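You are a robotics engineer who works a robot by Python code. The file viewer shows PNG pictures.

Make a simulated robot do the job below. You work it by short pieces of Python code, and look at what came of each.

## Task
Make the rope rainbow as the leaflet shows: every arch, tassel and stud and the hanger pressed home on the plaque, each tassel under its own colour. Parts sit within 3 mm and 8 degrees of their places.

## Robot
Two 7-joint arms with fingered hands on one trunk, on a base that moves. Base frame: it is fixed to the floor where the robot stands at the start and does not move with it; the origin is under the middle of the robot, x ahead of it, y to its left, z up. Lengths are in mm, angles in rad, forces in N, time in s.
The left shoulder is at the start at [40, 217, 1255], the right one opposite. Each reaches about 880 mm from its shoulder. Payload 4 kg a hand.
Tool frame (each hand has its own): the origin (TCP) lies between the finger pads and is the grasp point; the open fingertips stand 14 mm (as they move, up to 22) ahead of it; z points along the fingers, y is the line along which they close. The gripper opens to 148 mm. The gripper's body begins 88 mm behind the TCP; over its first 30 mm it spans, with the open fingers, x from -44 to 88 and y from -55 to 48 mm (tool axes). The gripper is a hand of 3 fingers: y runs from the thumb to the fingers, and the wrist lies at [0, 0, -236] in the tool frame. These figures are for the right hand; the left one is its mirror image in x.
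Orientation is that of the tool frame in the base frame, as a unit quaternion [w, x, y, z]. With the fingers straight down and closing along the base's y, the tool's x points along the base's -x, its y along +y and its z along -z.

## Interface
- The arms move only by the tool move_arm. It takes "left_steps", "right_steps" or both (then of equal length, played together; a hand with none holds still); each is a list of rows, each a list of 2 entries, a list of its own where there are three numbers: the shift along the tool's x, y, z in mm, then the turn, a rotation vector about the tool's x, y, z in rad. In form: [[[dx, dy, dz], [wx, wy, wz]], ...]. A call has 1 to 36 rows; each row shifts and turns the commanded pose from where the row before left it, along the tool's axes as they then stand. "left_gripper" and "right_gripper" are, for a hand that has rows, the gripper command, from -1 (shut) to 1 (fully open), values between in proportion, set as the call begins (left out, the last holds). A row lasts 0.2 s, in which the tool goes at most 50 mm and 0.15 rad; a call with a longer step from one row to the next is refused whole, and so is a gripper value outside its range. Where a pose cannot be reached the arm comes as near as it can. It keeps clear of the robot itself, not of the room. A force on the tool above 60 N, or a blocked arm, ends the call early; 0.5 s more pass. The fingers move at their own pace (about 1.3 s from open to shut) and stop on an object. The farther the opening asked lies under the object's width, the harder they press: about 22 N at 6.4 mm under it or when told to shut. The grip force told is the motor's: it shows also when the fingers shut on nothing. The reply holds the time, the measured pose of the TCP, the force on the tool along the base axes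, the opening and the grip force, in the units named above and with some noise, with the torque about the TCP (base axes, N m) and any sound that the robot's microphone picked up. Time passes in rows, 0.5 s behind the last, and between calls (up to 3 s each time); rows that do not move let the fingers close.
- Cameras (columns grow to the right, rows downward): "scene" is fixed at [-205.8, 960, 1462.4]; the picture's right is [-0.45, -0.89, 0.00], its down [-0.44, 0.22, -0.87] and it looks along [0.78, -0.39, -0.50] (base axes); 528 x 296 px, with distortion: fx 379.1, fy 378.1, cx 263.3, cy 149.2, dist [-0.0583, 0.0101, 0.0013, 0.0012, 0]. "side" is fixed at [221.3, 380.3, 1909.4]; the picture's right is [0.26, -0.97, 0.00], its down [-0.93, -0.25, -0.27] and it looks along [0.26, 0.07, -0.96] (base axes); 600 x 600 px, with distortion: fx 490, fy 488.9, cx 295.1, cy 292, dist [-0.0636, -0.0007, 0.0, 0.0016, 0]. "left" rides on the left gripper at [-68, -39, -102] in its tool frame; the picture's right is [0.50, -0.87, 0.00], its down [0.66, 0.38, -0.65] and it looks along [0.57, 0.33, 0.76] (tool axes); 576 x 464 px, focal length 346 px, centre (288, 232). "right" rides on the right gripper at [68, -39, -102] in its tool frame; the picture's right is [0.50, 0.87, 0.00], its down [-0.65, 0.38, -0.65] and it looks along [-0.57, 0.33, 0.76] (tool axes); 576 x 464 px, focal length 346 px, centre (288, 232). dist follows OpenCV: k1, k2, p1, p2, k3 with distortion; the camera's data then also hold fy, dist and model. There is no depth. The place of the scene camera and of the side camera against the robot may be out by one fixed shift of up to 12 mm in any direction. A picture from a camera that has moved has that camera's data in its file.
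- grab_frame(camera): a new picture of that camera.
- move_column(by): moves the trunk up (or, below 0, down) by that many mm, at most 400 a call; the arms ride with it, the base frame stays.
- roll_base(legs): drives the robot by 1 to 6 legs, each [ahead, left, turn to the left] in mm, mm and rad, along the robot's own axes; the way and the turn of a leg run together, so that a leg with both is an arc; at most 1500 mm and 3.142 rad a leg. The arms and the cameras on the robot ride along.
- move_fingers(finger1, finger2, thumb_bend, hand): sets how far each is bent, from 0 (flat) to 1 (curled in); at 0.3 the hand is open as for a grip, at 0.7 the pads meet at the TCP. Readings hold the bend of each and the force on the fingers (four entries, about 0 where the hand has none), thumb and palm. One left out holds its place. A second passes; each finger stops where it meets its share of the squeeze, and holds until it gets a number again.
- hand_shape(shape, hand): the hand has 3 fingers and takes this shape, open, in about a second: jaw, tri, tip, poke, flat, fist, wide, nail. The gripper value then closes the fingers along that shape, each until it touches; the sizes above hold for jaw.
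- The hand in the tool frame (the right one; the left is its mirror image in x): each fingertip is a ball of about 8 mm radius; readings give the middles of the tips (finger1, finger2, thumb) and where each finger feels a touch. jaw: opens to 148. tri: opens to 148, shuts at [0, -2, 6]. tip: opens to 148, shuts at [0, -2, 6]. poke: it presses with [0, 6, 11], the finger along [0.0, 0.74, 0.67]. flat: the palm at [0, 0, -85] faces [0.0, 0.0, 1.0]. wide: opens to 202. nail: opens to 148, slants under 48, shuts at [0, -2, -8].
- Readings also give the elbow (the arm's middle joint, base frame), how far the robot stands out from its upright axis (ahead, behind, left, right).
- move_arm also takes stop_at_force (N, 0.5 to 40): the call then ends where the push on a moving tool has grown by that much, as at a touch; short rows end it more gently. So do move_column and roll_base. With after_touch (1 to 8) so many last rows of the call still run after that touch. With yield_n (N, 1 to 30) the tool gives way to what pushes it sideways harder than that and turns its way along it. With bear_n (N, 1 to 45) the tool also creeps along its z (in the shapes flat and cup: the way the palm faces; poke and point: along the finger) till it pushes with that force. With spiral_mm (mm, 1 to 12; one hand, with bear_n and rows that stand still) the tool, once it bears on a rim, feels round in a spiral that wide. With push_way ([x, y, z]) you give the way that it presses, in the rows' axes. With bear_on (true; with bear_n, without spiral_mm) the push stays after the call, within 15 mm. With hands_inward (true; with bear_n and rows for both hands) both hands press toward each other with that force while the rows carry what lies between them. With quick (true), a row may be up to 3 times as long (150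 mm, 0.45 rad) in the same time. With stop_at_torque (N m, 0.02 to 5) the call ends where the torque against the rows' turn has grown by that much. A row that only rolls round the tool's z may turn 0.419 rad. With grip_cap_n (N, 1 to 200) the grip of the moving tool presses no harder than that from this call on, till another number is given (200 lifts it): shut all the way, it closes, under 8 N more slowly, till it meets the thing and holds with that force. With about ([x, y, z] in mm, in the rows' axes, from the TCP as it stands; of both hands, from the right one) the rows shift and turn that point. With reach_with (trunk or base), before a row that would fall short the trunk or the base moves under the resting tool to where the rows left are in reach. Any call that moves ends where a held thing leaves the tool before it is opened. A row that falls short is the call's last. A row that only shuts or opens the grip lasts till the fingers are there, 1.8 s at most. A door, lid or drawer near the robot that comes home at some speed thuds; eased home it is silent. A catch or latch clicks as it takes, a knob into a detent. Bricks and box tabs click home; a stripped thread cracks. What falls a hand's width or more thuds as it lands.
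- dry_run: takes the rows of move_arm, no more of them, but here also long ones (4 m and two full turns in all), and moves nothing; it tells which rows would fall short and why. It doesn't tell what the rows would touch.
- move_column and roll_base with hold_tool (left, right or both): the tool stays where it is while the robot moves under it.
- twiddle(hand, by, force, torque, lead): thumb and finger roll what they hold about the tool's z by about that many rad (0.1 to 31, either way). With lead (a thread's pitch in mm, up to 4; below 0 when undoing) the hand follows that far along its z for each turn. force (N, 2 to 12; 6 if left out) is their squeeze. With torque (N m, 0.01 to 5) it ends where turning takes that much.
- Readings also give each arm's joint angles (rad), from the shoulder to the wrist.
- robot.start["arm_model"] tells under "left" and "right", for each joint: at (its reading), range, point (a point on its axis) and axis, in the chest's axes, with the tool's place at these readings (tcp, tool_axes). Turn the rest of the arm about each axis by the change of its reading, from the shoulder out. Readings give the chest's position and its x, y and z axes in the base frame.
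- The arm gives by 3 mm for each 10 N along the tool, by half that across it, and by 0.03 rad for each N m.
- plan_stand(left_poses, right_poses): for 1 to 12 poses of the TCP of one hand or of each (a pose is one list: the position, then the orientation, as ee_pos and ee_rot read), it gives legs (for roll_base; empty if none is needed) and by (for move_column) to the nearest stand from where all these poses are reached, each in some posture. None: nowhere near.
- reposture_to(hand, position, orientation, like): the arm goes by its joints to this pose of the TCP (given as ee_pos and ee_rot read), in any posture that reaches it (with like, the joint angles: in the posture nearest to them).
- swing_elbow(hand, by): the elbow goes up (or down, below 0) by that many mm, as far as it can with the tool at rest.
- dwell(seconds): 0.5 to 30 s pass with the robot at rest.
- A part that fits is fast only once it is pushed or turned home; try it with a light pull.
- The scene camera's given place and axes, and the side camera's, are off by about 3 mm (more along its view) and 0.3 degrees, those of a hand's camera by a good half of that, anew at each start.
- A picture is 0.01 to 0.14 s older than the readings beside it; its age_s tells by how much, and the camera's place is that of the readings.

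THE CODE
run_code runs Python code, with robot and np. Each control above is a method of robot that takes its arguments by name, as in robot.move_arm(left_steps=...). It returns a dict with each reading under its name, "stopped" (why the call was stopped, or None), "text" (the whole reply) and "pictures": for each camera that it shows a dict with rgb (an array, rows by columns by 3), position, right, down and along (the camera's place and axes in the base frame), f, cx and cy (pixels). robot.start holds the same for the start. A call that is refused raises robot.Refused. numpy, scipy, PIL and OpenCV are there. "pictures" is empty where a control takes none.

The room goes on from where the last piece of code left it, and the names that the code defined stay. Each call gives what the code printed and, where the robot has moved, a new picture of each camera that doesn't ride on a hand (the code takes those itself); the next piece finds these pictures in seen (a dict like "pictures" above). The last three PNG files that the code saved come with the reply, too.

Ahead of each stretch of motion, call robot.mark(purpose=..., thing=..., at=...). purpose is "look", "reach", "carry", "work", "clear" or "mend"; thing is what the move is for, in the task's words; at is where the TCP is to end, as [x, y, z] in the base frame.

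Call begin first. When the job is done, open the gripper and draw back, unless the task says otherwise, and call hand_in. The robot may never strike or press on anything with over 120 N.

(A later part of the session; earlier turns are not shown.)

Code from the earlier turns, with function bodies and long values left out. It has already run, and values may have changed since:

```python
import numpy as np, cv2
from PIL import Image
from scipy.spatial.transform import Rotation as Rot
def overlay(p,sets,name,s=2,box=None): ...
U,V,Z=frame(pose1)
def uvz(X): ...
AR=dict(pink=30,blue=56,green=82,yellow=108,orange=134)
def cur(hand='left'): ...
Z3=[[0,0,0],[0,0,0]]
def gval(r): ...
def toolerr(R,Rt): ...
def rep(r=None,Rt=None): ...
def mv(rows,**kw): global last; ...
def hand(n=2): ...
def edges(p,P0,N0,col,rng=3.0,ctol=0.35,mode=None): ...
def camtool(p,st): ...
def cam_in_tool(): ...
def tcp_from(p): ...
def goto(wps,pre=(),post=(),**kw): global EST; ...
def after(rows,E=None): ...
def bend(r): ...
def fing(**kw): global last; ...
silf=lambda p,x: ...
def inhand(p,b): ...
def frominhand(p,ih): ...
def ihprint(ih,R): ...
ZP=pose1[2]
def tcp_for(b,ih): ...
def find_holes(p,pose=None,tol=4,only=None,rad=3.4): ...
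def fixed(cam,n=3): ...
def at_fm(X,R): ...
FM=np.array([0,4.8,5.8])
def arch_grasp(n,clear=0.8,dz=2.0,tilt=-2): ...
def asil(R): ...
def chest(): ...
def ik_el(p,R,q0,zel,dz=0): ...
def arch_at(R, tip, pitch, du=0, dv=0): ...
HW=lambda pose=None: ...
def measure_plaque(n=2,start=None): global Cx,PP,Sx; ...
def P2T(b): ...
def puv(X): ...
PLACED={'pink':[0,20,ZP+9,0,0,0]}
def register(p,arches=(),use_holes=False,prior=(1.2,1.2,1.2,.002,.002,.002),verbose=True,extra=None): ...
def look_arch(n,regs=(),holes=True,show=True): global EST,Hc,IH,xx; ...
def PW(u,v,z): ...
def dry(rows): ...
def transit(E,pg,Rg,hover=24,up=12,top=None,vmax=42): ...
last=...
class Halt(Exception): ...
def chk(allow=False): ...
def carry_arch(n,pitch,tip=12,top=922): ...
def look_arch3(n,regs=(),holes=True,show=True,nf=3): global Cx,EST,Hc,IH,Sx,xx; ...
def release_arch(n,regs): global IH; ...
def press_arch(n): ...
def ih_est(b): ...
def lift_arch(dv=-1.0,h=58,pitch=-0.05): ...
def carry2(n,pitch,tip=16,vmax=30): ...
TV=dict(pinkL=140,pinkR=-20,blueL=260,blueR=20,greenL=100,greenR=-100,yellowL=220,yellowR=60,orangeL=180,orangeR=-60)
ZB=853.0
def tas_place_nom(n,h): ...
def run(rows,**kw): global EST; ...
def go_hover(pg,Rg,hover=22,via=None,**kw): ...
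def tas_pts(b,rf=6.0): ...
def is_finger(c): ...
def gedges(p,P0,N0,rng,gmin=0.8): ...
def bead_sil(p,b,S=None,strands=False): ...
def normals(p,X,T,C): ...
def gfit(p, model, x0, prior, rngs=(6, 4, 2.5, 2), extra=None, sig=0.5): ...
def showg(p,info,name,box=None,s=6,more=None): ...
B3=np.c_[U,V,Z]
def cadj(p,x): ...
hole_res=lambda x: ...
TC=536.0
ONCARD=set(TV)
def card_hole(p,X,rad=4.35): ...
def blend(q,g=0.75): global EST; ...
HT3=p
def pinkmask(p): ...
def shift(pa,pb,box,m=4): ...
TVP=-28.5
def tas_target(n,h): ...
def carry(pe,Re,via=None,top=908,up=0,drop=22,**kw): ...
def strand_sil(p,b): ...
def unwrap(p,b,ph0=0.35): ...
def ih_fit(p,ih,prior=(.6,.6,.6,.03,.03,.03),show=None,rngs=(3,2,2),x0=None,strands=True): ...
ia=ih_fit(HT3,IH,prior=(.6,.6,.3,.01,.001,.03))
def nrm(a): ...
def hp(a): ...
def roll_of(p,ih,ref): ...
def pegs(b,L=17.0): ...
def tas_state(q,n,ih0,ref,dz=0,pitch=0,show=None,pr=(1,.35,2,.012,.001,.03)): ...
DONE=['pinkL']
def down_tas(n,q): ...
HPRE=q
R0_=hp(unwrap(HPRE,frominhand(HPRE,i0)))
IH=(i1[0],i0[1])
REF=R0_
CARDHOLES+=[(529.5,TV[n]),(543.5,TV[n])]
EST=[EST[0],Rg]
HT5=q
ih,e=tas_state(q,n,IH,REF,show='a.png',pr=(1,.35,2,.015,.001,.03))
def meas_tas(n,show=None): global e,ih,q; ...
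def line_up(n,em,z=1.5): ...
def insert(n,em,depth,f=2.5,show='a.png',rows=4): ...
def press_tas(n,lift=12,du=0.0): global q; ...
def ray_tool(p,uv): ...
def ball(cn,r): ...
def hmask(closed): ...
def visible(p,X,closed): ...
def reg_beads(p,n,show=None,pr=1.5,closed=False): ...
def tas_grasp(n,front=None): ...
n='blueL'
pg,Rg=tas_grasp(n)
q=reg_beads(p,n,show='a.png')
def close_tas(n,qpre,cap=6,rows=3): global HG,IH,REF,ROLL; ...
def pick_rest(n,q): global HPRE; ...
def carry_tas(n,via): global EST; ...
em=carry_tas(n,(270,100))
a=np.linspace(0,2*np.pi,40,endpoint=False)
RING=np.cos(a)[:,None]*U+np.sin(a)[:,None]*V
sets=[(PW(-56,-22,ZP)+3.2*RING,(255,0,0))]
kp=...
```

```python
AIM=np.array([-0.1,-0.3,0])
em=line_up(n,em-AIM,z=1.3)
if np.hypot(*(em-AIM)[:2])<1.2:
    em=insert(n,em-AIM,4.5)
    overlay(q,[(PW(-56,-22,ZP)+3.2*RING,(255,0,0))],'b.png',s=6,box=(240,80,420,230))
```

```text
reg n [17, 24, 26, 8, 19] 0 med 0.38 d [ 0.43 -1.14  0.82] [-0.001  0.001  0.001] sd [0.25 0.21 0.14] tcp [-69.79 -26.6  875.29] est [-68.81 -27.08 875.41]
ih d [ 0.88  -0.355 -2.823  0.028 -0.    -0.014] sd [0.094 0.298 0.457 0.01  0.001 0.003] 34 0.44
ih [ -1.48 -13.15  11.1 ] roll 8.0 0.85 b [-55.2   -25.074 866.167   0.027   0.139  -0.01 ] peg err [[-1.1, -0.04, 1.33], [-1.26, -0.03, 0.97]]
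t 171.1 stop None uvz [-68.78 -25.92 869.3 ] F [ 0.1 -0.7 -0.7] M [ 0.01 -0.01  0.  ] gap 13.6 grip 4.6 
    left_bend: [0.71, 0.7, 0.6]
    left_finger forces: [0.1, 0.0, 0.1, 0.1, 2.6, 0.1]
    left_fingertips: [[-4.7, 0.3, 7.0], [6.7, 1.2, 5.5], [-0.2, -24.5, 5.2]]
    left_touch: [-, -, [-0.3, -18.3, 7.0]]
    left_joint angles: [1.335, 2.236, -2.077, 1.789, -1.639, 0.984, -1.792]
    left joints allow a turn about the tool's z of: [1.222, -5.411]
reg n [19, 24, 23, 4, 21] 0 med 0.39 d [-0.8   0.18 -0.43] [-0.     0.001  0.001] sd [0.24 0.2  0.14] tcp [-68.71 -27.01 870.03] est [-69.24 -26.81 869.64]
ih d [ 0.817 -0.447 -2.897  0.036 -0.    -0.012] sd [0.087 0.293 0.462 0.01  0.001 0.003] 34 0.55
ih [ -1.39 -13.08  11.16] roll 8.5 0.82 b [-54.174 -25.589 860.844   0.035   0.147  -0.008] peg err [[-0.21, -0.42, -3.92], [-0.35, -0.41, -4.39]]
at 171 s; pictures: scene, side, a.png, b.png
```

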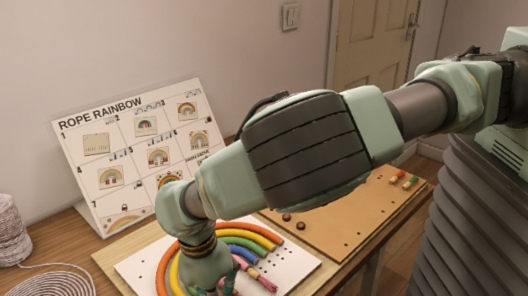

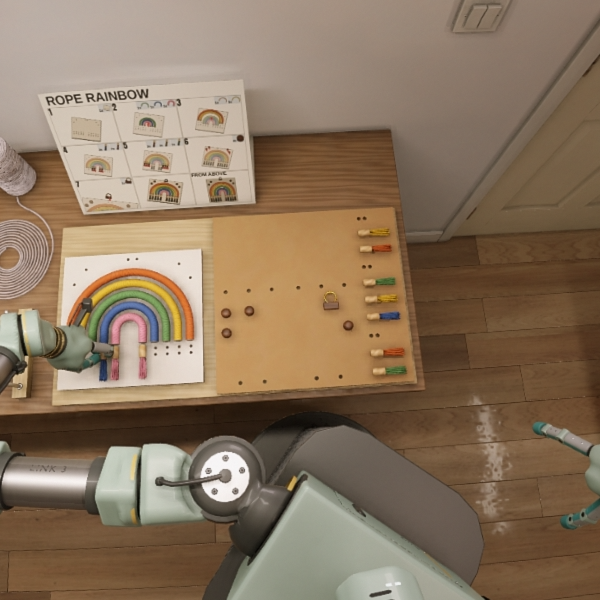

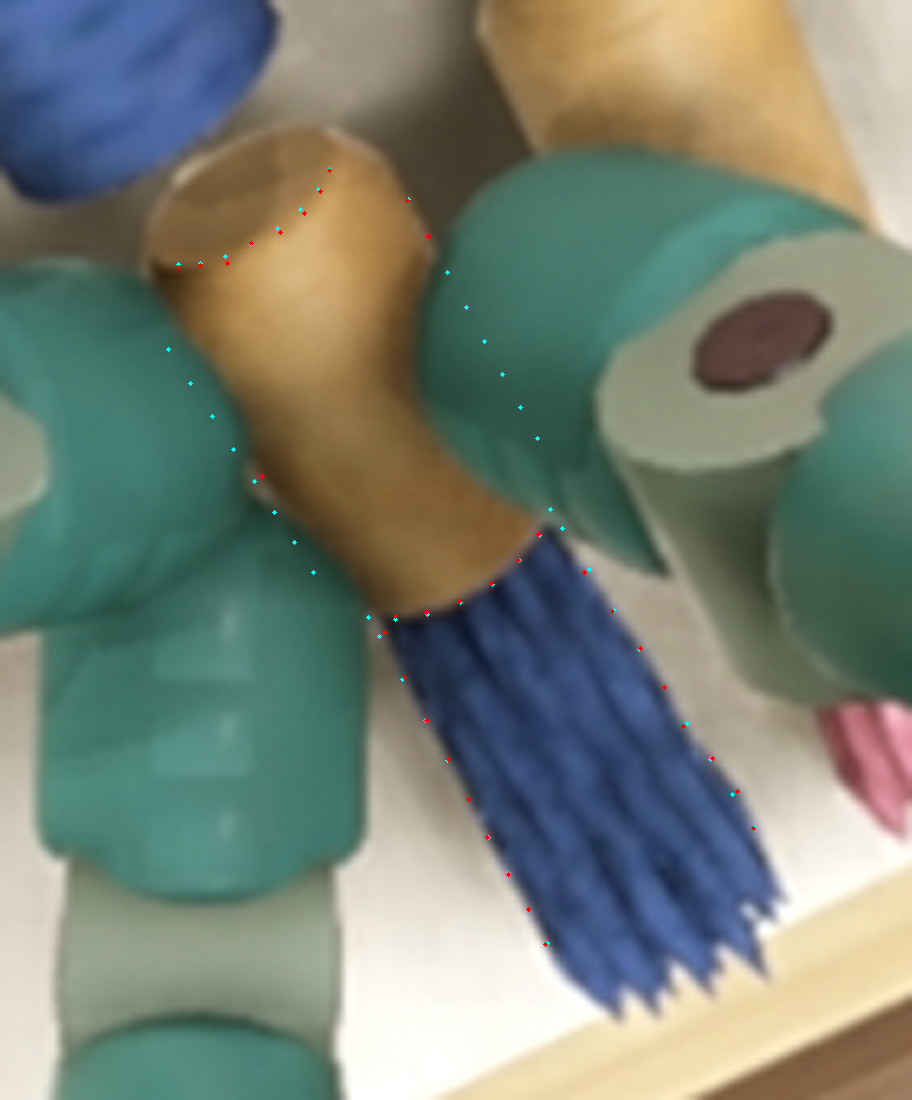

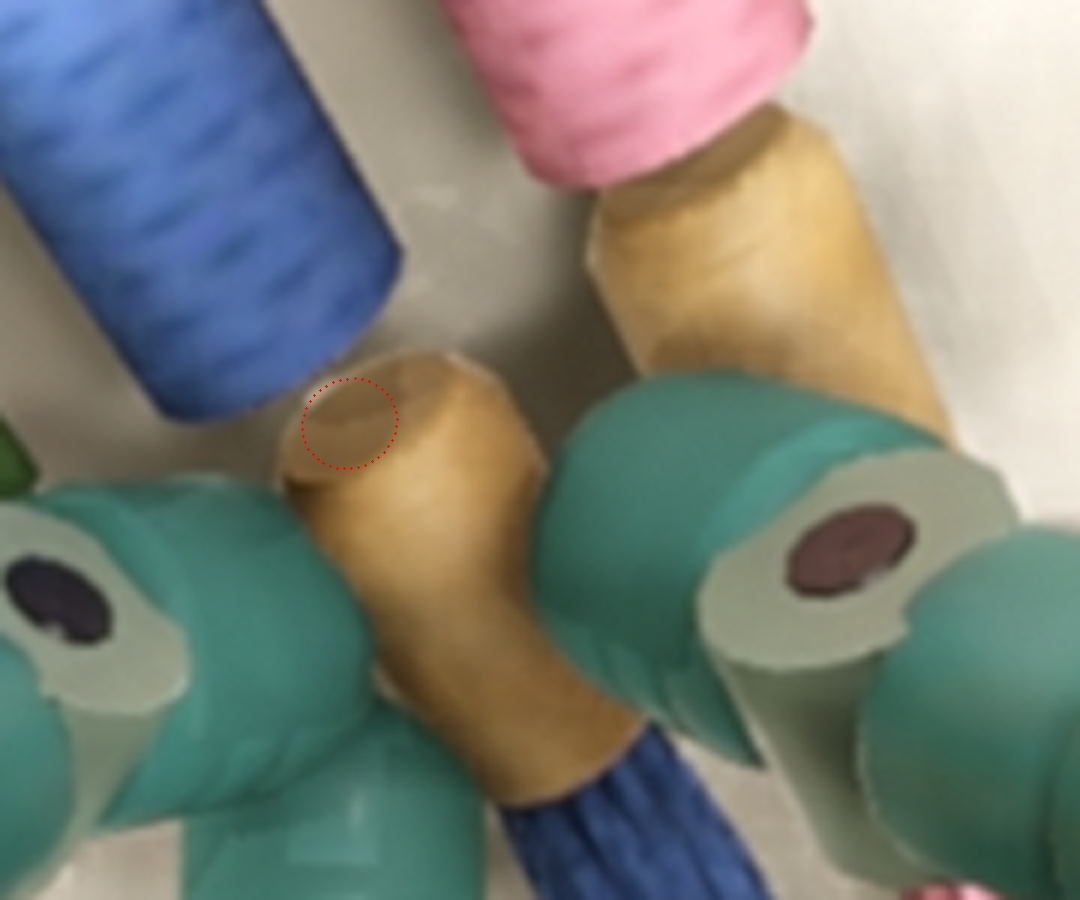

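```python
def release_tas(n,show='a.png'):
    global q
    if n[-1]=='L': fing(finger1=0.697,finger2=0.697,thumb_bend=0.608)
    else: fing(finger1=0.705,finger2=0.705,thumb_bend=0.577)
    rep(); p=hand(2); q=register(p,arches=tuple(PLACED),use_holes=True); blend(q,0.8)
    best=None
    for st in (frominhand(q,ih),tas_target(n,0)):
        i_=(inhand(q,st)[0],inhand(q,tas_target(n,0))[1]); i_=ih_fit(q,i_,prior=(1,.5,2,.03,.001,.02),rngs=(3,2,2),show=show if best is None else 'c.png'); best=1
        print('  from',st[:3].round(1),'->',(frominhand(q,i_)-tas_target(n,0)).round(2),roll_of(q,i_,REF))
release_tas(n)
```

```text
t 172.4 stop None uvz [-68.65 -26.18 869.4 ] F [ 0.8 -1.1  1. ] M [ 0.    0.03 -0.01] gap 17.8 grip 0.9 
    left_mean force: [-0.19, 0.06, 0.35]
    left_bend: [0.69, 0.69, 0.6]
    left_finger forces: [0.9, 0.1, 0.0, 0.0, 0.0, 0.0]
    left_fingertips: [[-9.4, 5.3, 6.0], [8.1, 4.1, 6.7], [0.1, -25.8, 6.1]]
    left_touch: [[-21.0, 13.9, 4.3], -, -]
    left_joint angles: [1.335, 2.236, -2.077, 1.789, -1.639, 0.984, -1.792]
reg n [18, 24, 23, 3, 15] 0 med 0.37 d [-0.84  0.37 -0.48] [-0.     0.001  0.   ] sd [0.24 0.2  0.14] tcp [-68.62 -27.14 870.16] est [-68.71 -27.01 870.03]
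ih d [-0.491 -0.301 -0.545  0.03  -0.     0.011] sd [0.115 0.42  0.644 0.015 0.001 0.004] 32 0.88
  from [-54.1 -25.7 861. ] -> [ 1.81 -1.47  4.26  0.03 -0.    0.01] (np.float64(-0.20943951023931956), np.float64(0.49))
ih d [ 0.569 -0.502 -0.821  0.012  0.    -0.011] sd [0.085 0.392 0.619 0.014 0.001 0.003] 46 0.76
  from [-56.4 -24.6 856.2] -> [ 0.57 -0.5  -0.82  0.01 -0.   -0.01] (np.float64(0.017453292519943295), np.float64(0.86))
at 172 s; pictures: scene, side, a.png, c.png
```

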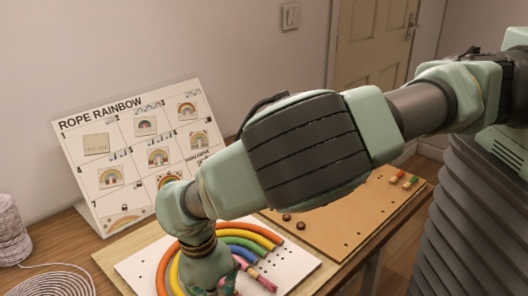

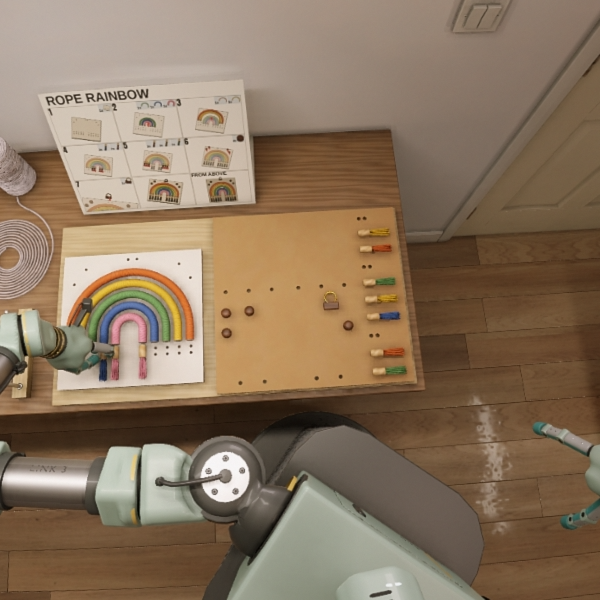

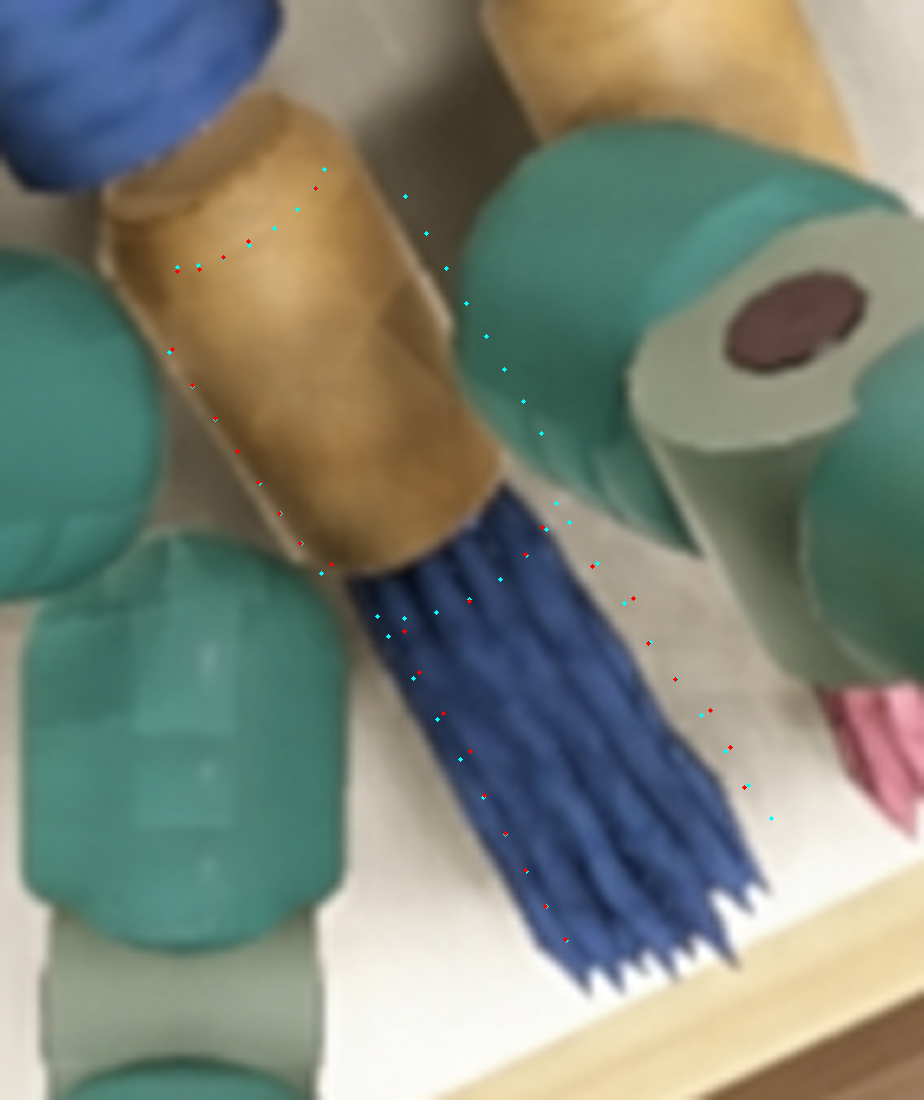

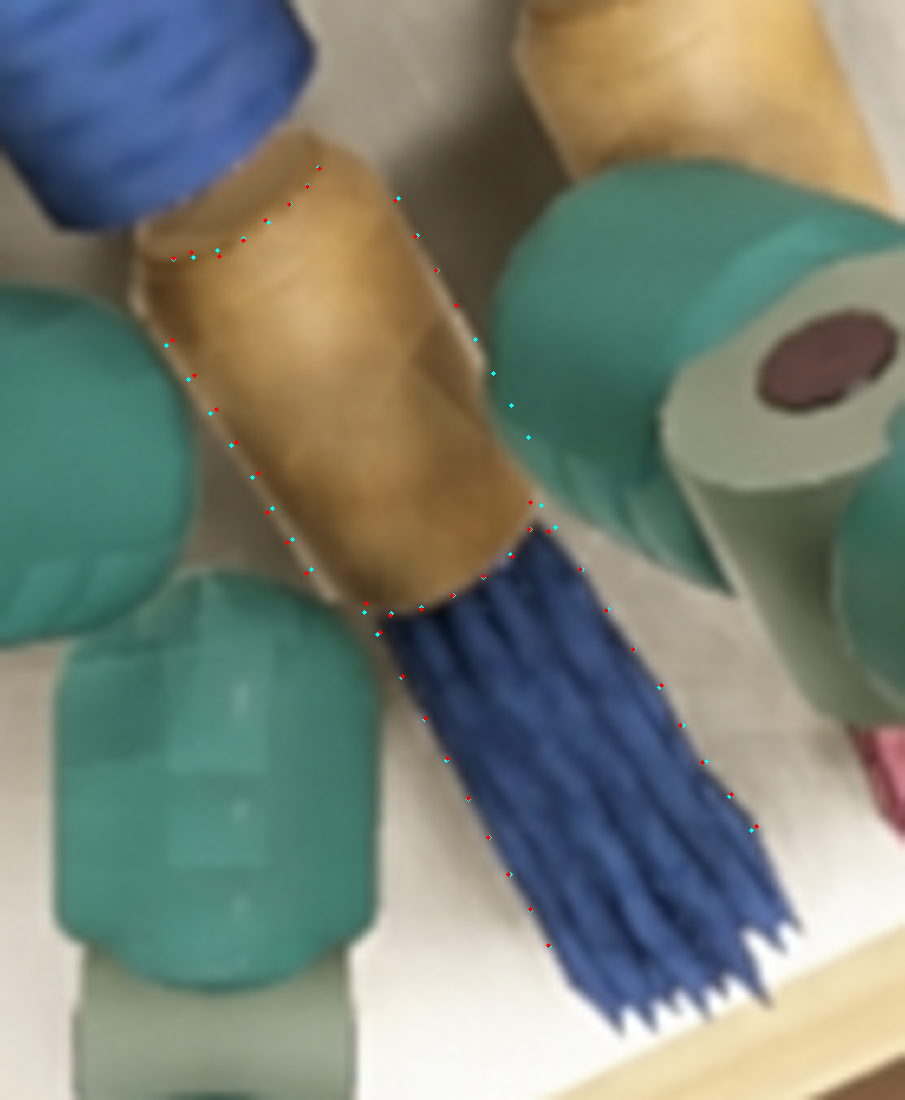

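```python
def press_tas(n,du=0.0):
    global q
    u=AR[n[:-1]]*(-1 if n[-1]=='L' else 1); p0,R0=EST; vv=TVP-1.5
    robot.mark(purpose='work',thing=n[:-1]+' tassel',at=[float(a) for a in at_fm(PW(u,vv,872),R0)[0]])
    zt=879.5
    for k in range(2):
        p0,R0=EST; f0=puv(p0+R0@FM); fz=uvz(p0+R0@FM)[2]
        goto([(p0+[0,0,max(0.5,(zt-fz)*0.75)],R0),at_fm(PW(0.6*u+0.4*f0[0],vv,zt+1),R0),at_fm(PW(u+du,vv,zt-1),R0)],n=4)
        if not(last['stopped'] and 'left the tool' in last['stopped']): break
    chk(); p=hand(2); q=register(p,arches=tuple(PLACED),use_holes=True); blend(q,0.9); print('fm',uvz(EST[0]+EST[1]@FM))
    R0=EST[1]; goto([at_fm(PW(u+du*0.3,vv,874),R0),at_fm(PW(u,vv,866),R0)],n=5,stop_at_force=8); rep()
    p=hand(2); q=register(p,arches=tuple(PLACED),use_holes=True); blend(q,0.7); print('fm',uvz(tcp_from(q)[0]+tcp_from(q)[1]@FM))
    ok='snap' in last['text']
    if ok: DONE.append(n)
    return ok
print(press_tas(n))
```

```text
reg n [30, 25, 26, 15] 1 med 0.54 d [-0.58 -0.69 -0.14] [-0.    -0.     0.001] sd [0.26 0.21 0.17] tcp [-53.14 -26.29 883.84] est [-52.46 -26.12 884.92]
fm [-56.997 -26.229 877.521]
t 175.4 stop stopped in row 5 (left hand): the force on the tool changed by as much as was asked; the commanded pose now lies on the row's line, as far along as the tool got uvz [-52.26 -24.29 877.5 ] F [-0.1 -0.6  3. ] M [0.04 0.02 0.  ] gap 16.8 grip 1.9 
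    left_bend: [0.7, 0.69, 0.6]
    left_finger forces: [1.1, 2.5, 0.0, 0.1, 0.0, 0.1]
    left_fingertips: [[-7.7, 4.2, 5.9], [8.3, 5.9, 6.4], [0.1, -25.8, 6.1]]
    left_touch: [[-4.1, 7.1, 14.3], [4.7, 8.2, 14.2], -]
    left_joint angles: [1.347, 2.236, -2.066, 1.841, -1.698, 0.998, -1.717]
    left joints allow a turn about the tool's z of: [1.222, -5.411]
    heard: snap
    stopped in row 5 (left hand): the force on the tool changed by as much as was asked; the commanded pose now lies on the row's line, as far along as the tool got
reg n [30, 24, 26, 2, 10] 1 med 0.44 d [-1.44 -0.4   0.57] [-0.002 -0.002 -0.001] sd [0.23 0.14 0.11] tcp [-52.77 -24.97 878.83] est [-52.26 -24.29 877.5 ]
fm [-56.688 -24.921 872.399]
True
at 175 s; pictures: scene, side
```

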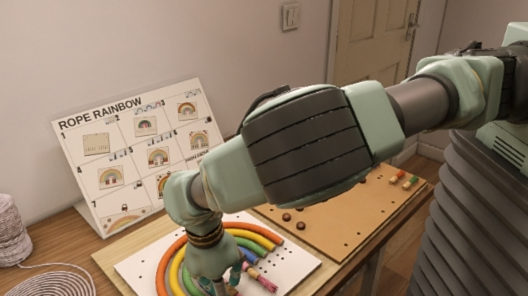

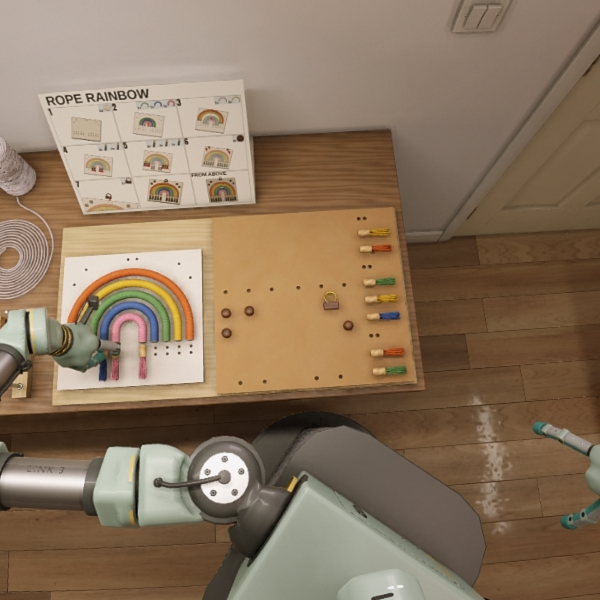

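```python
def start_tas(n_,via,preshape):
    global n,pg,Rg,q
    n=n_; pg,Rg=tas_grasp(n)
    robot.mark(purpose='reach',thing=n[:-1]+' tassel',at=[float(a) for a in pg])
    if preshape: fing(finger1=0.697,finger2=0.697,thumb_bend=0.585)
    go_hover(pg,Rg,hover=22,via=via)
    p=hand(2); q=reg_beads(p,n,show='b.png')
    x,sd,info=gfit(q,lambda x:(q,)+tuple(bead_sil(q,x)),[TC,TV[n],ZB,0,0,np.pi/2],[1,1,.2,.001,.01,.08]); print('target',x.round(2),info['n'],info['med'])
    return x,info
x,info=start_tas('blueR',(270,55),True)
```

```text
(early stop) [-46.015 -23.043 889.9  ]
t 181.4 stop None uvz [538.46  11.64 888.2 ] F [0.4 0.4 0.2] M [-0.01  0.    0.04] gap 21.7 grip 0.1 rot [0.002 0.003 0.003]
    left_bend: [0.69, 0.69, 0.58]
    left_finger forces: [0.1, 0.0, 0.0, 0.1, 0.1, 0.0]
    left_fingertips: [[-7.3, 4.7, 6.6], [8.9, 6.1, 5.3], [0.1, -29.9, 5.9]]
    left_joint angles: [1.311, 0.695, -1.606, 1.878, -2.201, 1.681, 1.33]
    left joints allow a turn about the tool's z of: [4.538, -2.094]
beads [-100, -60, 20, 60, 100] holes 0 n 90 med 0.89 d [ 0.74 -0.35  2.5 ] sd [0.25 0.29 0.21] tcp [538.88  11.52 889.65] est [537.5   11.95 886.24]
target [536.09  20.44 853.12  -0.    -0.01   1.57] 31 0.51
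at 181 s; pictures: scene, side, b.png
```

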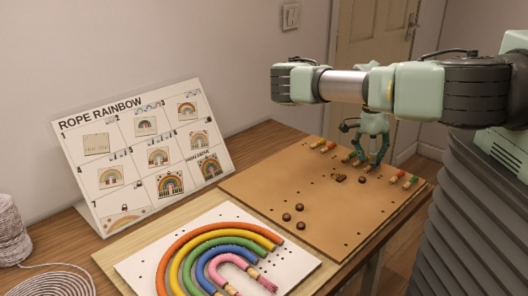

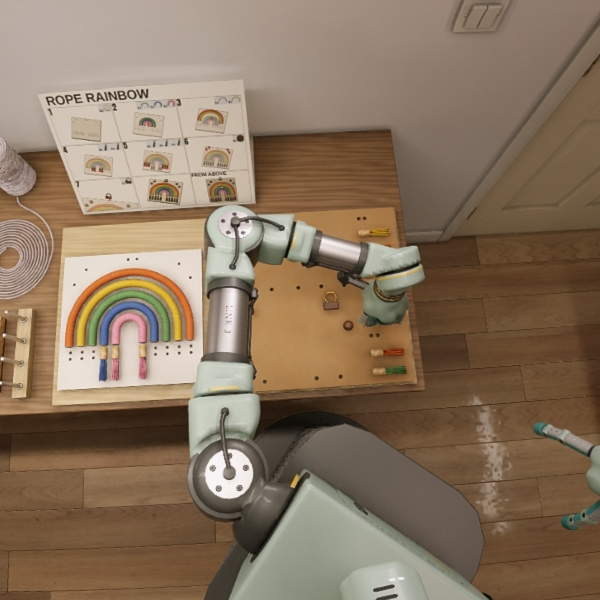

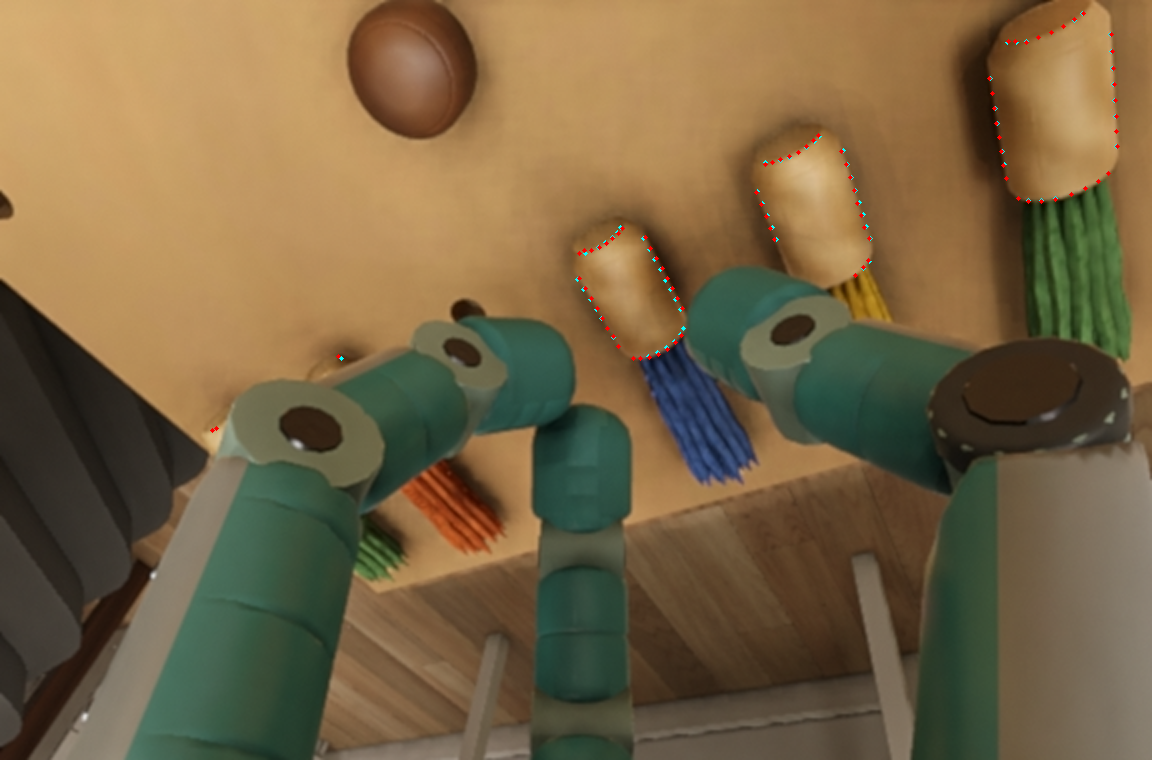

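```python
TV['blueR']=20.8
p=hand(3); q=reg_beads(p,n)
x,sd,info=gfit(q,lambda x:(q,)+tuple(bead_sil(q,x)),[TC,TV[n],ZB,0,0,np.pi/2],[1,1,.2,.001,.01,.08]); print('target',x.round(2),info['n'],info['med'])
REFS={'blueL':REF,'pinkR':R0_,'pinkLc':hp(unwrap(HT3,frominhand(HT3,ia)))}
def cmpref(A,R_):
    sh=np.arange(-40,41); cs=[np.corrcoef(R_[10:230,80:230].ravel(),A[10:230,80+s:230+s].ravel())[0,1] for s in sh]; k=int(np.argmax(cs)); return sh[k]*0.5,round(cs[k],2)
i_=ih_fit(q,inhand(q,[TC,TV[n],ZB,0,0,np.pi/2]),prior=(1,.3,.3,.003,.001,.04),rngs=(3,2,2))
A=hp(unwrap(q,frominhand(q,i_)))
for k,R_ in REFS.items(): print(k,'blueR now',cmpref(A,R_),[(k2,cmpref(R2,R_)) for k2,R2 in REFS.items() if k2!=k])
g_=ih_fit(q,inhand(q,[TC,100,ZB,0,0,np.pi/2]),prior=(1,.3,.3,.003,.001,.04),rngs=(3,2,2))
Image.fromarray(np.vstack([np.clip(128+a*500,0,255) for a in list(REFS.values())+[A]]).astype(np.uint8)).resize((963,1200)).save('a.png')
```

```text
beads [-100, -60, 20.8, 60, 100] holes 0 n 90 med 0.41 d [ 1.05 -0.43  1.63] sd [0.24 0.27 0.17] tcp [539.28  11.64 888.73] est [537.5   11.95 886.24]
target [536.05  20.89 853.07  -0.    -0.     1.56] 31 0.39
ih d [ 0.107 -0.001  0.125 -0.     0.    -0.013] sd [0.1   0.135 0.238 0.003 0.001 0.003] 45 0.39
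blueL blueR now (np.float64(2.5), np.float64(0.88)) [('pinkR', (np.float64(4.0), np.float64(0.88))), ('pinkLc', (np.float64(2.5), np.float64(0.91)))]
pinkR blueR now (np.float64(-1.0), np.float64(0.89)) [('blueL', (np.float64(-4.0), np.float64(0.88))), ('pinkLc', (np.float64(-1.0), np.float64(0.89)))]
pinkLc blueR now (np.float64(0.0), np.float64(0.9)) [('blueL', (np.float64(-2.5), np.float64(0.91))), ('pinkR', (np.float64(1.0), np.float64(0.89)))]
ih d [-0.     0.049  0.054  0.    -0.    -0.005] sd [0.068 0.119 0.214 0.003 0.001 0.002] 49 0.39
at 181 s; pictures: a.png
```

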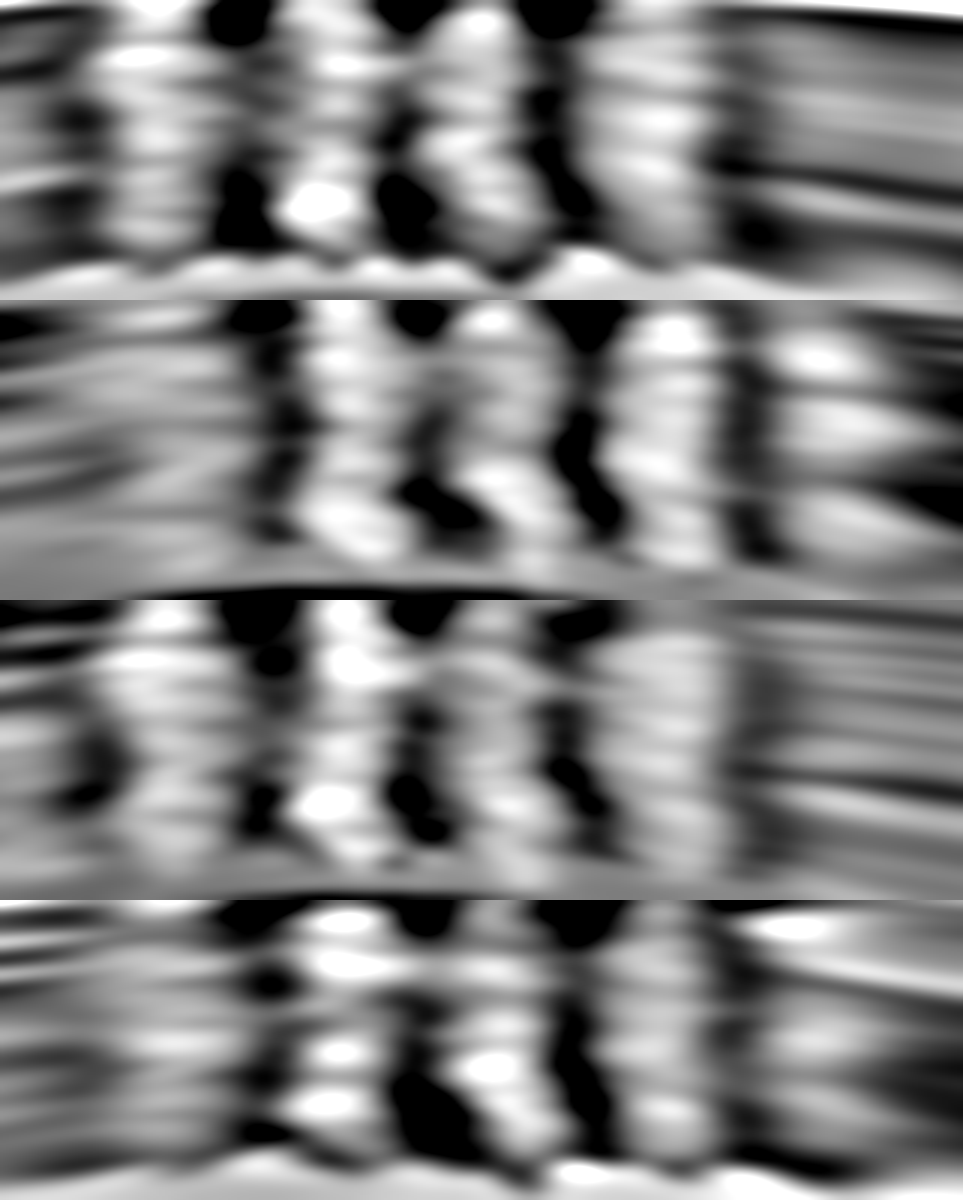

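```python
pg,Rg=tas_grasp(n)
ok=pick_rest(n,q); CARDHOLES[-2:]=[(529.5,20),(543.5,20)] if ok else CARDHOLES[-2:]
if ok and last['left_finger forces'][4]>2.5 and IH[0][2]<10.3:
    em=carry_tas(n,(290,55))
    overlay(q,[(HW(),(0,255,0)),(pegs(frominhand(q,ih)),(0,255,255))],'b.png',s=2)
```

```text
beads [-100, -60, 20.8, 60, 100] holes 0 n 70 med 0.39 d [-0.4  -0.72  1.  ] sd [0.2  0.21 0.18] tcp [537.42   9.81 864.73] est [537.5    9.69 864.46]
bead in tool [ -1.4  -12.48  10.13]
t 183.1 stop None uvz [537.69  10.64 863.6 ] F [ 0.1 -0.3  0.2] M [-0.01 -0.02 -0.02] gap 21.7 grip 0.0 
    left_bend: [0.69, 0.69, 0.58]
    left_finger forces: [0.1, 0.0, 0.1, 0.1, 0.0, 0.0]
    left_fingertips: [[-7.3, 4.7, 6.6], [8.9, 6.1, 5.3], [0.1, -29.9, 5.9]]
    left_joint angles: [1.264, 0.689, -1.616, 1.857, -2.231, 1.641, 1.335]
    left joints allow a turn about the tool's z of: [4.538, -2.094]
ih d [ 0.064  0.086  0.161 -0.     0.    -0.014] sd [0.098 0.148 0.213 0.003 0.001 0.002] 48 0.46
t 184.2 stop None uvz [538.01  10.64 863.5 ] F [ 0.2 -0.4  0. ] M [-0.03  0.    0.02] gap 15.3 grip 5.6 
    left_mean force: [0.03, 0.24, 0.26]
    left_bend: [0.71, 0.7, 0.61]
    left_finger forces: [0.0, 0.0, 0.0, 0.0, 4.6, 0.1]
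    left_fingertips: [[-6.0, 3.3, 6.4], [6.1, 2.9, 5.3], [1.0, -23.7, 6.3]]
    left_touch: [-, -, [0.1, -18.2, 7.3]]
    left_joint angles: [1.264, 0.688, -1.616, 1.855, -2.231, 1.641, 1.335]
    left joints allow a turn about the tool's z of: [4.538, -2.094]
ih d [-1.052  0.146  0.002 -0.002 -0.     0.008] sd [0.121 0.18  0.273 0.004 0.001 0.003] 38 0.42
pre [ -1.49 -12.52   9.97] IH [ -1.65 -11.76   9.91] roll -5.0 0.94
plaque n [20, 14] rms 0.13 uv [-0.359  3.877] yaw -0.0003
rows 14
t 187.5 stop None uvz [ 42.79 -26.71 879.9 ] F [0.5 0.2 0.3] M [-0.02 -0.03  0.01] gap 14.4 grip 6.2 rot [-0.001 -0.002  0.003]
    left_bend: [0.71, 0.71, 0.61]
    left_finger forces: [0.1, 0.0, 0.1, 0.0, 4.0, 0.0]
    left_fingertips: [[-6.8, 1.4, 5.9], [6.0, 1.6, 6.4], [0.2, -22.6, 5.7]]
    left_touch: [-, -, [-0.3, -16.6, 7.2]]
    left_joint angles: [1.379, 2.087, -2.019, 2.304, -2.419, 1.377, -0.96]
    left joints allow a turn about the tool's z of: [3.491, -4.538]
reg n [55, 40, 29, 16, 8] 7 med 0.45 d [ 0.23 -0.92  1.58] [-0.003 -0.001 -0.003] sd [0.15 0.1  0.07] tcp [ 42.48 -26.02 880.85] est [ 45.35 -26.45 884.59]
ih d [-0.762 -0.172 -2.042  0.021 -0.    -0.001] sd [0.185 0.296 0.431 0.009 0.001 0.005] 30 0.78
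ih [ -1.48 -11.28  12.03] roll -9.5 0.65 b [ 52.046 -24.359 867.433   0.022  -0.17   -0.002] peg err [[-0.72, 0.64, 2.64], [-0.71, 0.64, 2.34]]
at 188 s; pictures: scene, side, a.png, b.png
```

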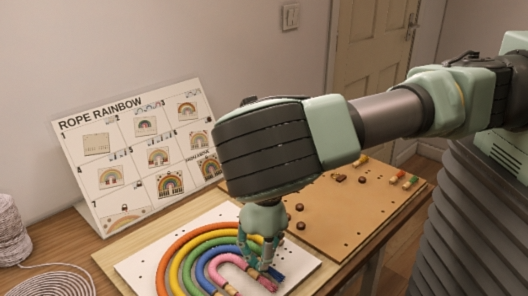

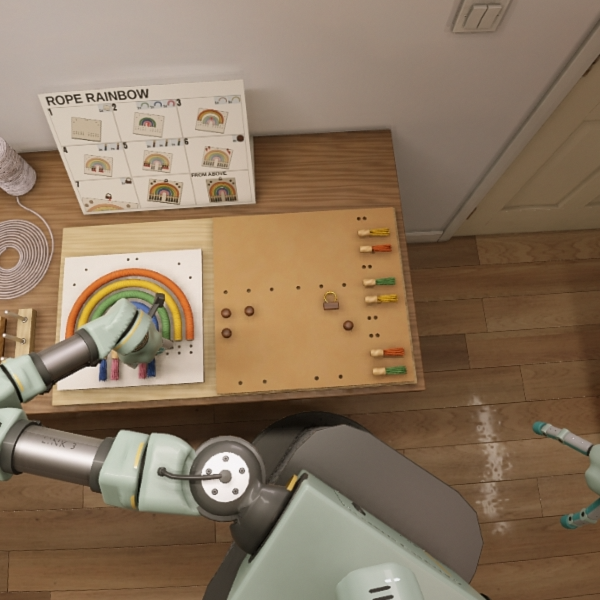

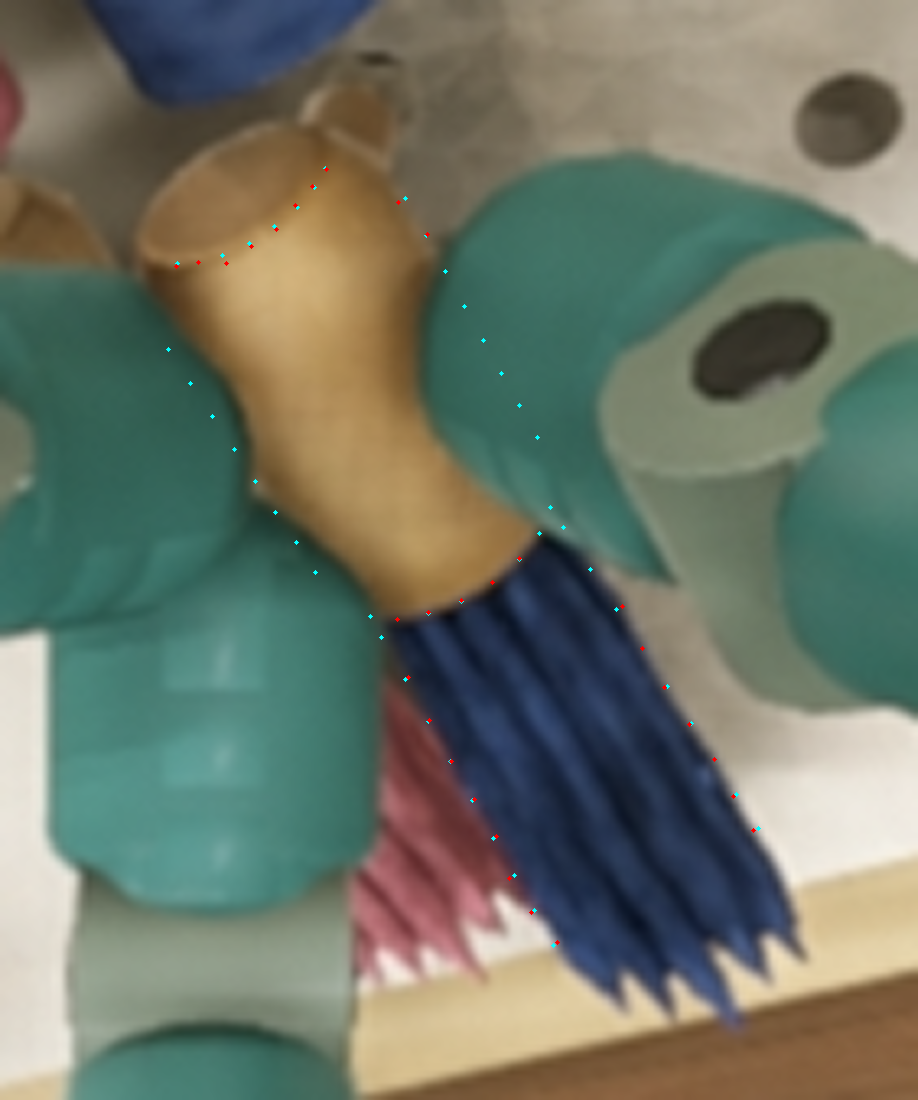

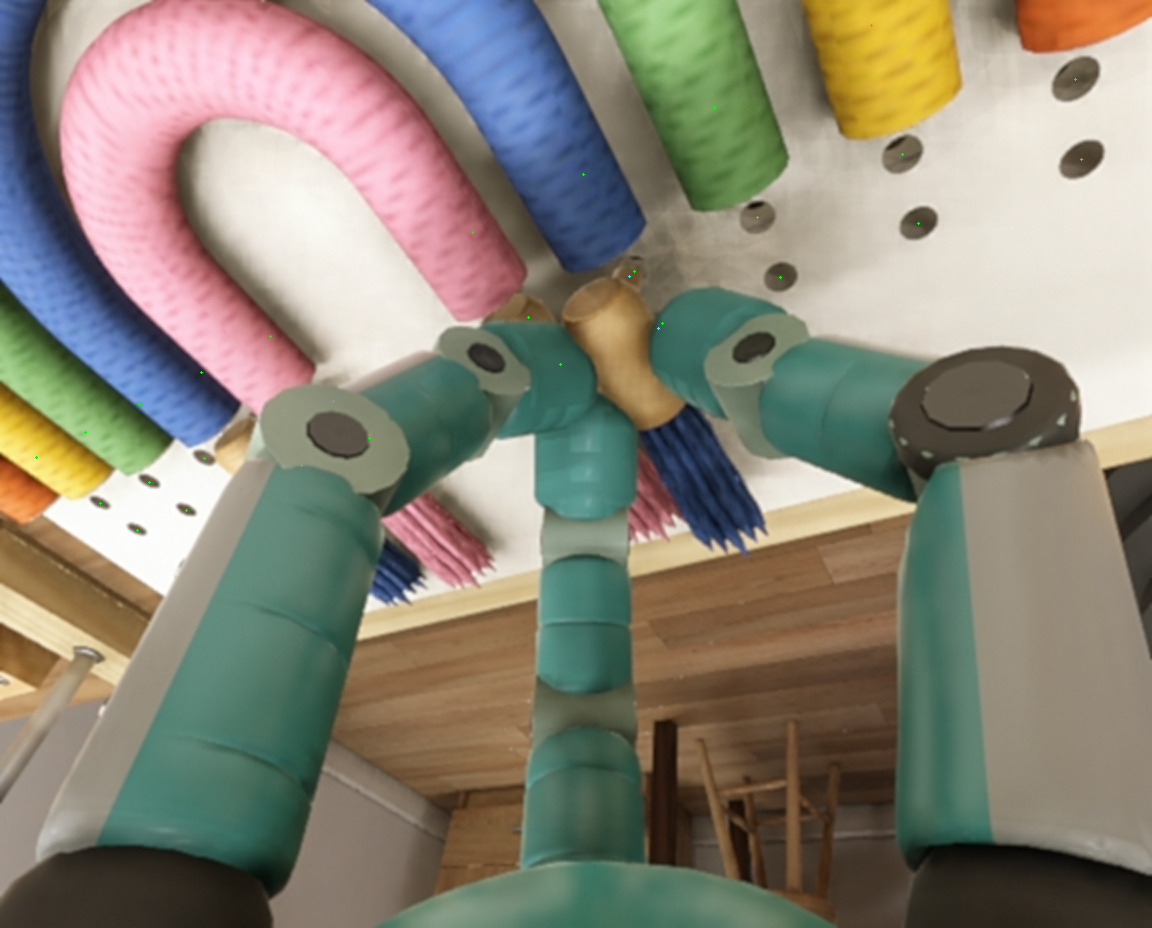

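```python
def line_up(n,em,z=1.5,unroll=0.0):
    p0,R0=EST; c=pegs(frominhand(q,ih)).mean(0); Rr=Rot.from_rotvec(V*unroll).as_matrix()
    goto([(c+Rr@(p0-c)+B3@[-em[0]*.9,-em[1]*.9,z-em[2]],Rr@R0)],n=2); chk(); return meas_tas(n)
em=line_up(n,em-AIM,z=1.5,unroll=np.radians(4))
if np.hypot(*(em-AIM)[:2])<1.3:
    em=insert(n,em-AIM,4.5)
```

```text
reg n [53, 35, 29, 17, 9] 5 med 0.48 d [-1.59 -0.71  0.56] [-0.002 -0.001 -0.002] sd [0.17 0.11 0.09] tcp [ 46.42 -26.71 882.53] est [ 45.17 -26.86 880.65]
ih d [-0.83  -0.294 -2.217  0.027 -0.    -0.001] sd [0.18  0.296 0.433 0.009 0.001 0.004] 31 0.72
ih [ -1.36 -11.23  12.22] roll -10.5 0.65 b [ 54.985 -25.223 868.328   0.023  -0.12   -0.002] peg err [[1.39, -0.19, 3.43], [1.38, -0.19, 3.1]]
at 189 s; pictures: scene, side
```

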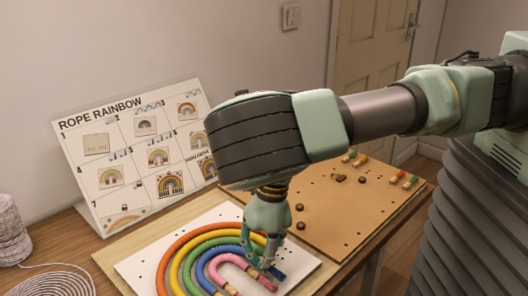

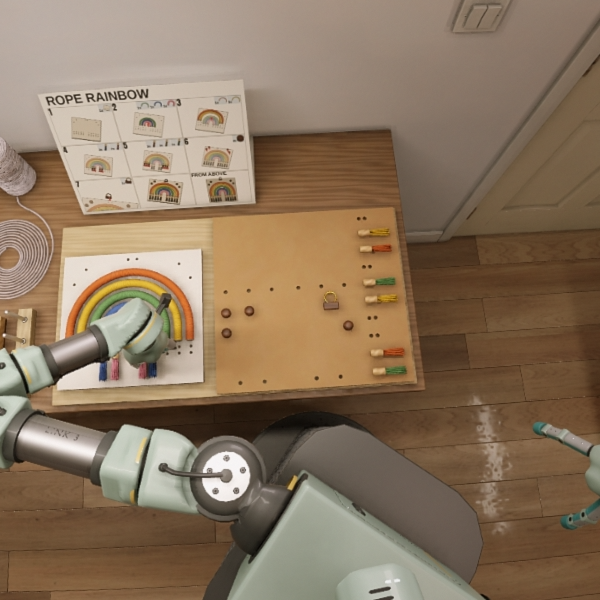

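```python
em=line_up(n,em-AIM,z=1.5)
if np.hypot(*(em-AIM)[:2])<1.3:
    em=insert(n,em-AIM,4.5)
```

```text
reg n [53, 40, 30, 17, 8] 4 med 0.44 d [-0.05  0.17  1.31] [-0.001 -0.    -0.002] sd [0.16 0.1  0.08] tcp [ 45.23 -25.8  880.83] est [ 45.08 -26.81 880.76]
ih d [-0.736 -0.136 -1.986  0.021 -0.    -0.004] sd [0.186 0.297 0.434 0.009 0.001 0.005] 30 0.57
ih [ -1.52 -11.3   11.97] roll -9.0 0.65 b [ 53.914 -24.15  866.855   0.018  -0.094  -0.004] peg err [[-0.1, 0.79, 1.88], [-0.15, 0.8, 1.62]]
t 190.6 stop None uvz [ 47.22 -25.49 872.4 ] F [ 0.3  1.1 -1. ] M [-0.01  0.    0.01] gap 14.4 grip 5.9 
    left_bend: [0.71, 0.71, 0.61]
    left_finger forces: [0.1, 0.1, 0.0, 0.0, 3.8, 0.0]
    left_fingertips: [[-6.8, 1.4, 5.9], [6.0, 1.6, 6.4], [0.2, -22.6, 5.7]]
    left_touch: [-, -, [0.6, -16.6, 7.2]]
    left_joint angles: [1.353, 2.018, -2.044, 2.325, -2.513, 1.429, -0.86]
    left joints allow a turn about the tool's z of: [3.491, -4.363]
reg n [52, 42, 29, 16, 6] 4 med 0.38 d [-1.09 -0.1   0.21] [-0.001 -0.003 -0.003] sd [0.15 0.09 0.07] tcp [ 45.43 -26.91 874.14] est [ 45.46 -26.68 874.58]
ih d [-0.876 -0.077 -1.987  0.014 -0.    -0.001] sd [0.174 0.293 0.429 0.009 0.001 0.004] 30 0.48
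ih [ -1.58 -11.16  11.99] roll -9.5 0.7 b [ 53.959 -25.193 860.171   0.012  -0.102  -0.001] peg err [[0.06, -0.35, -4.84], [0.06, -0.35, -5.01]]
at 191 s; pictures: scene, side, a.png
```

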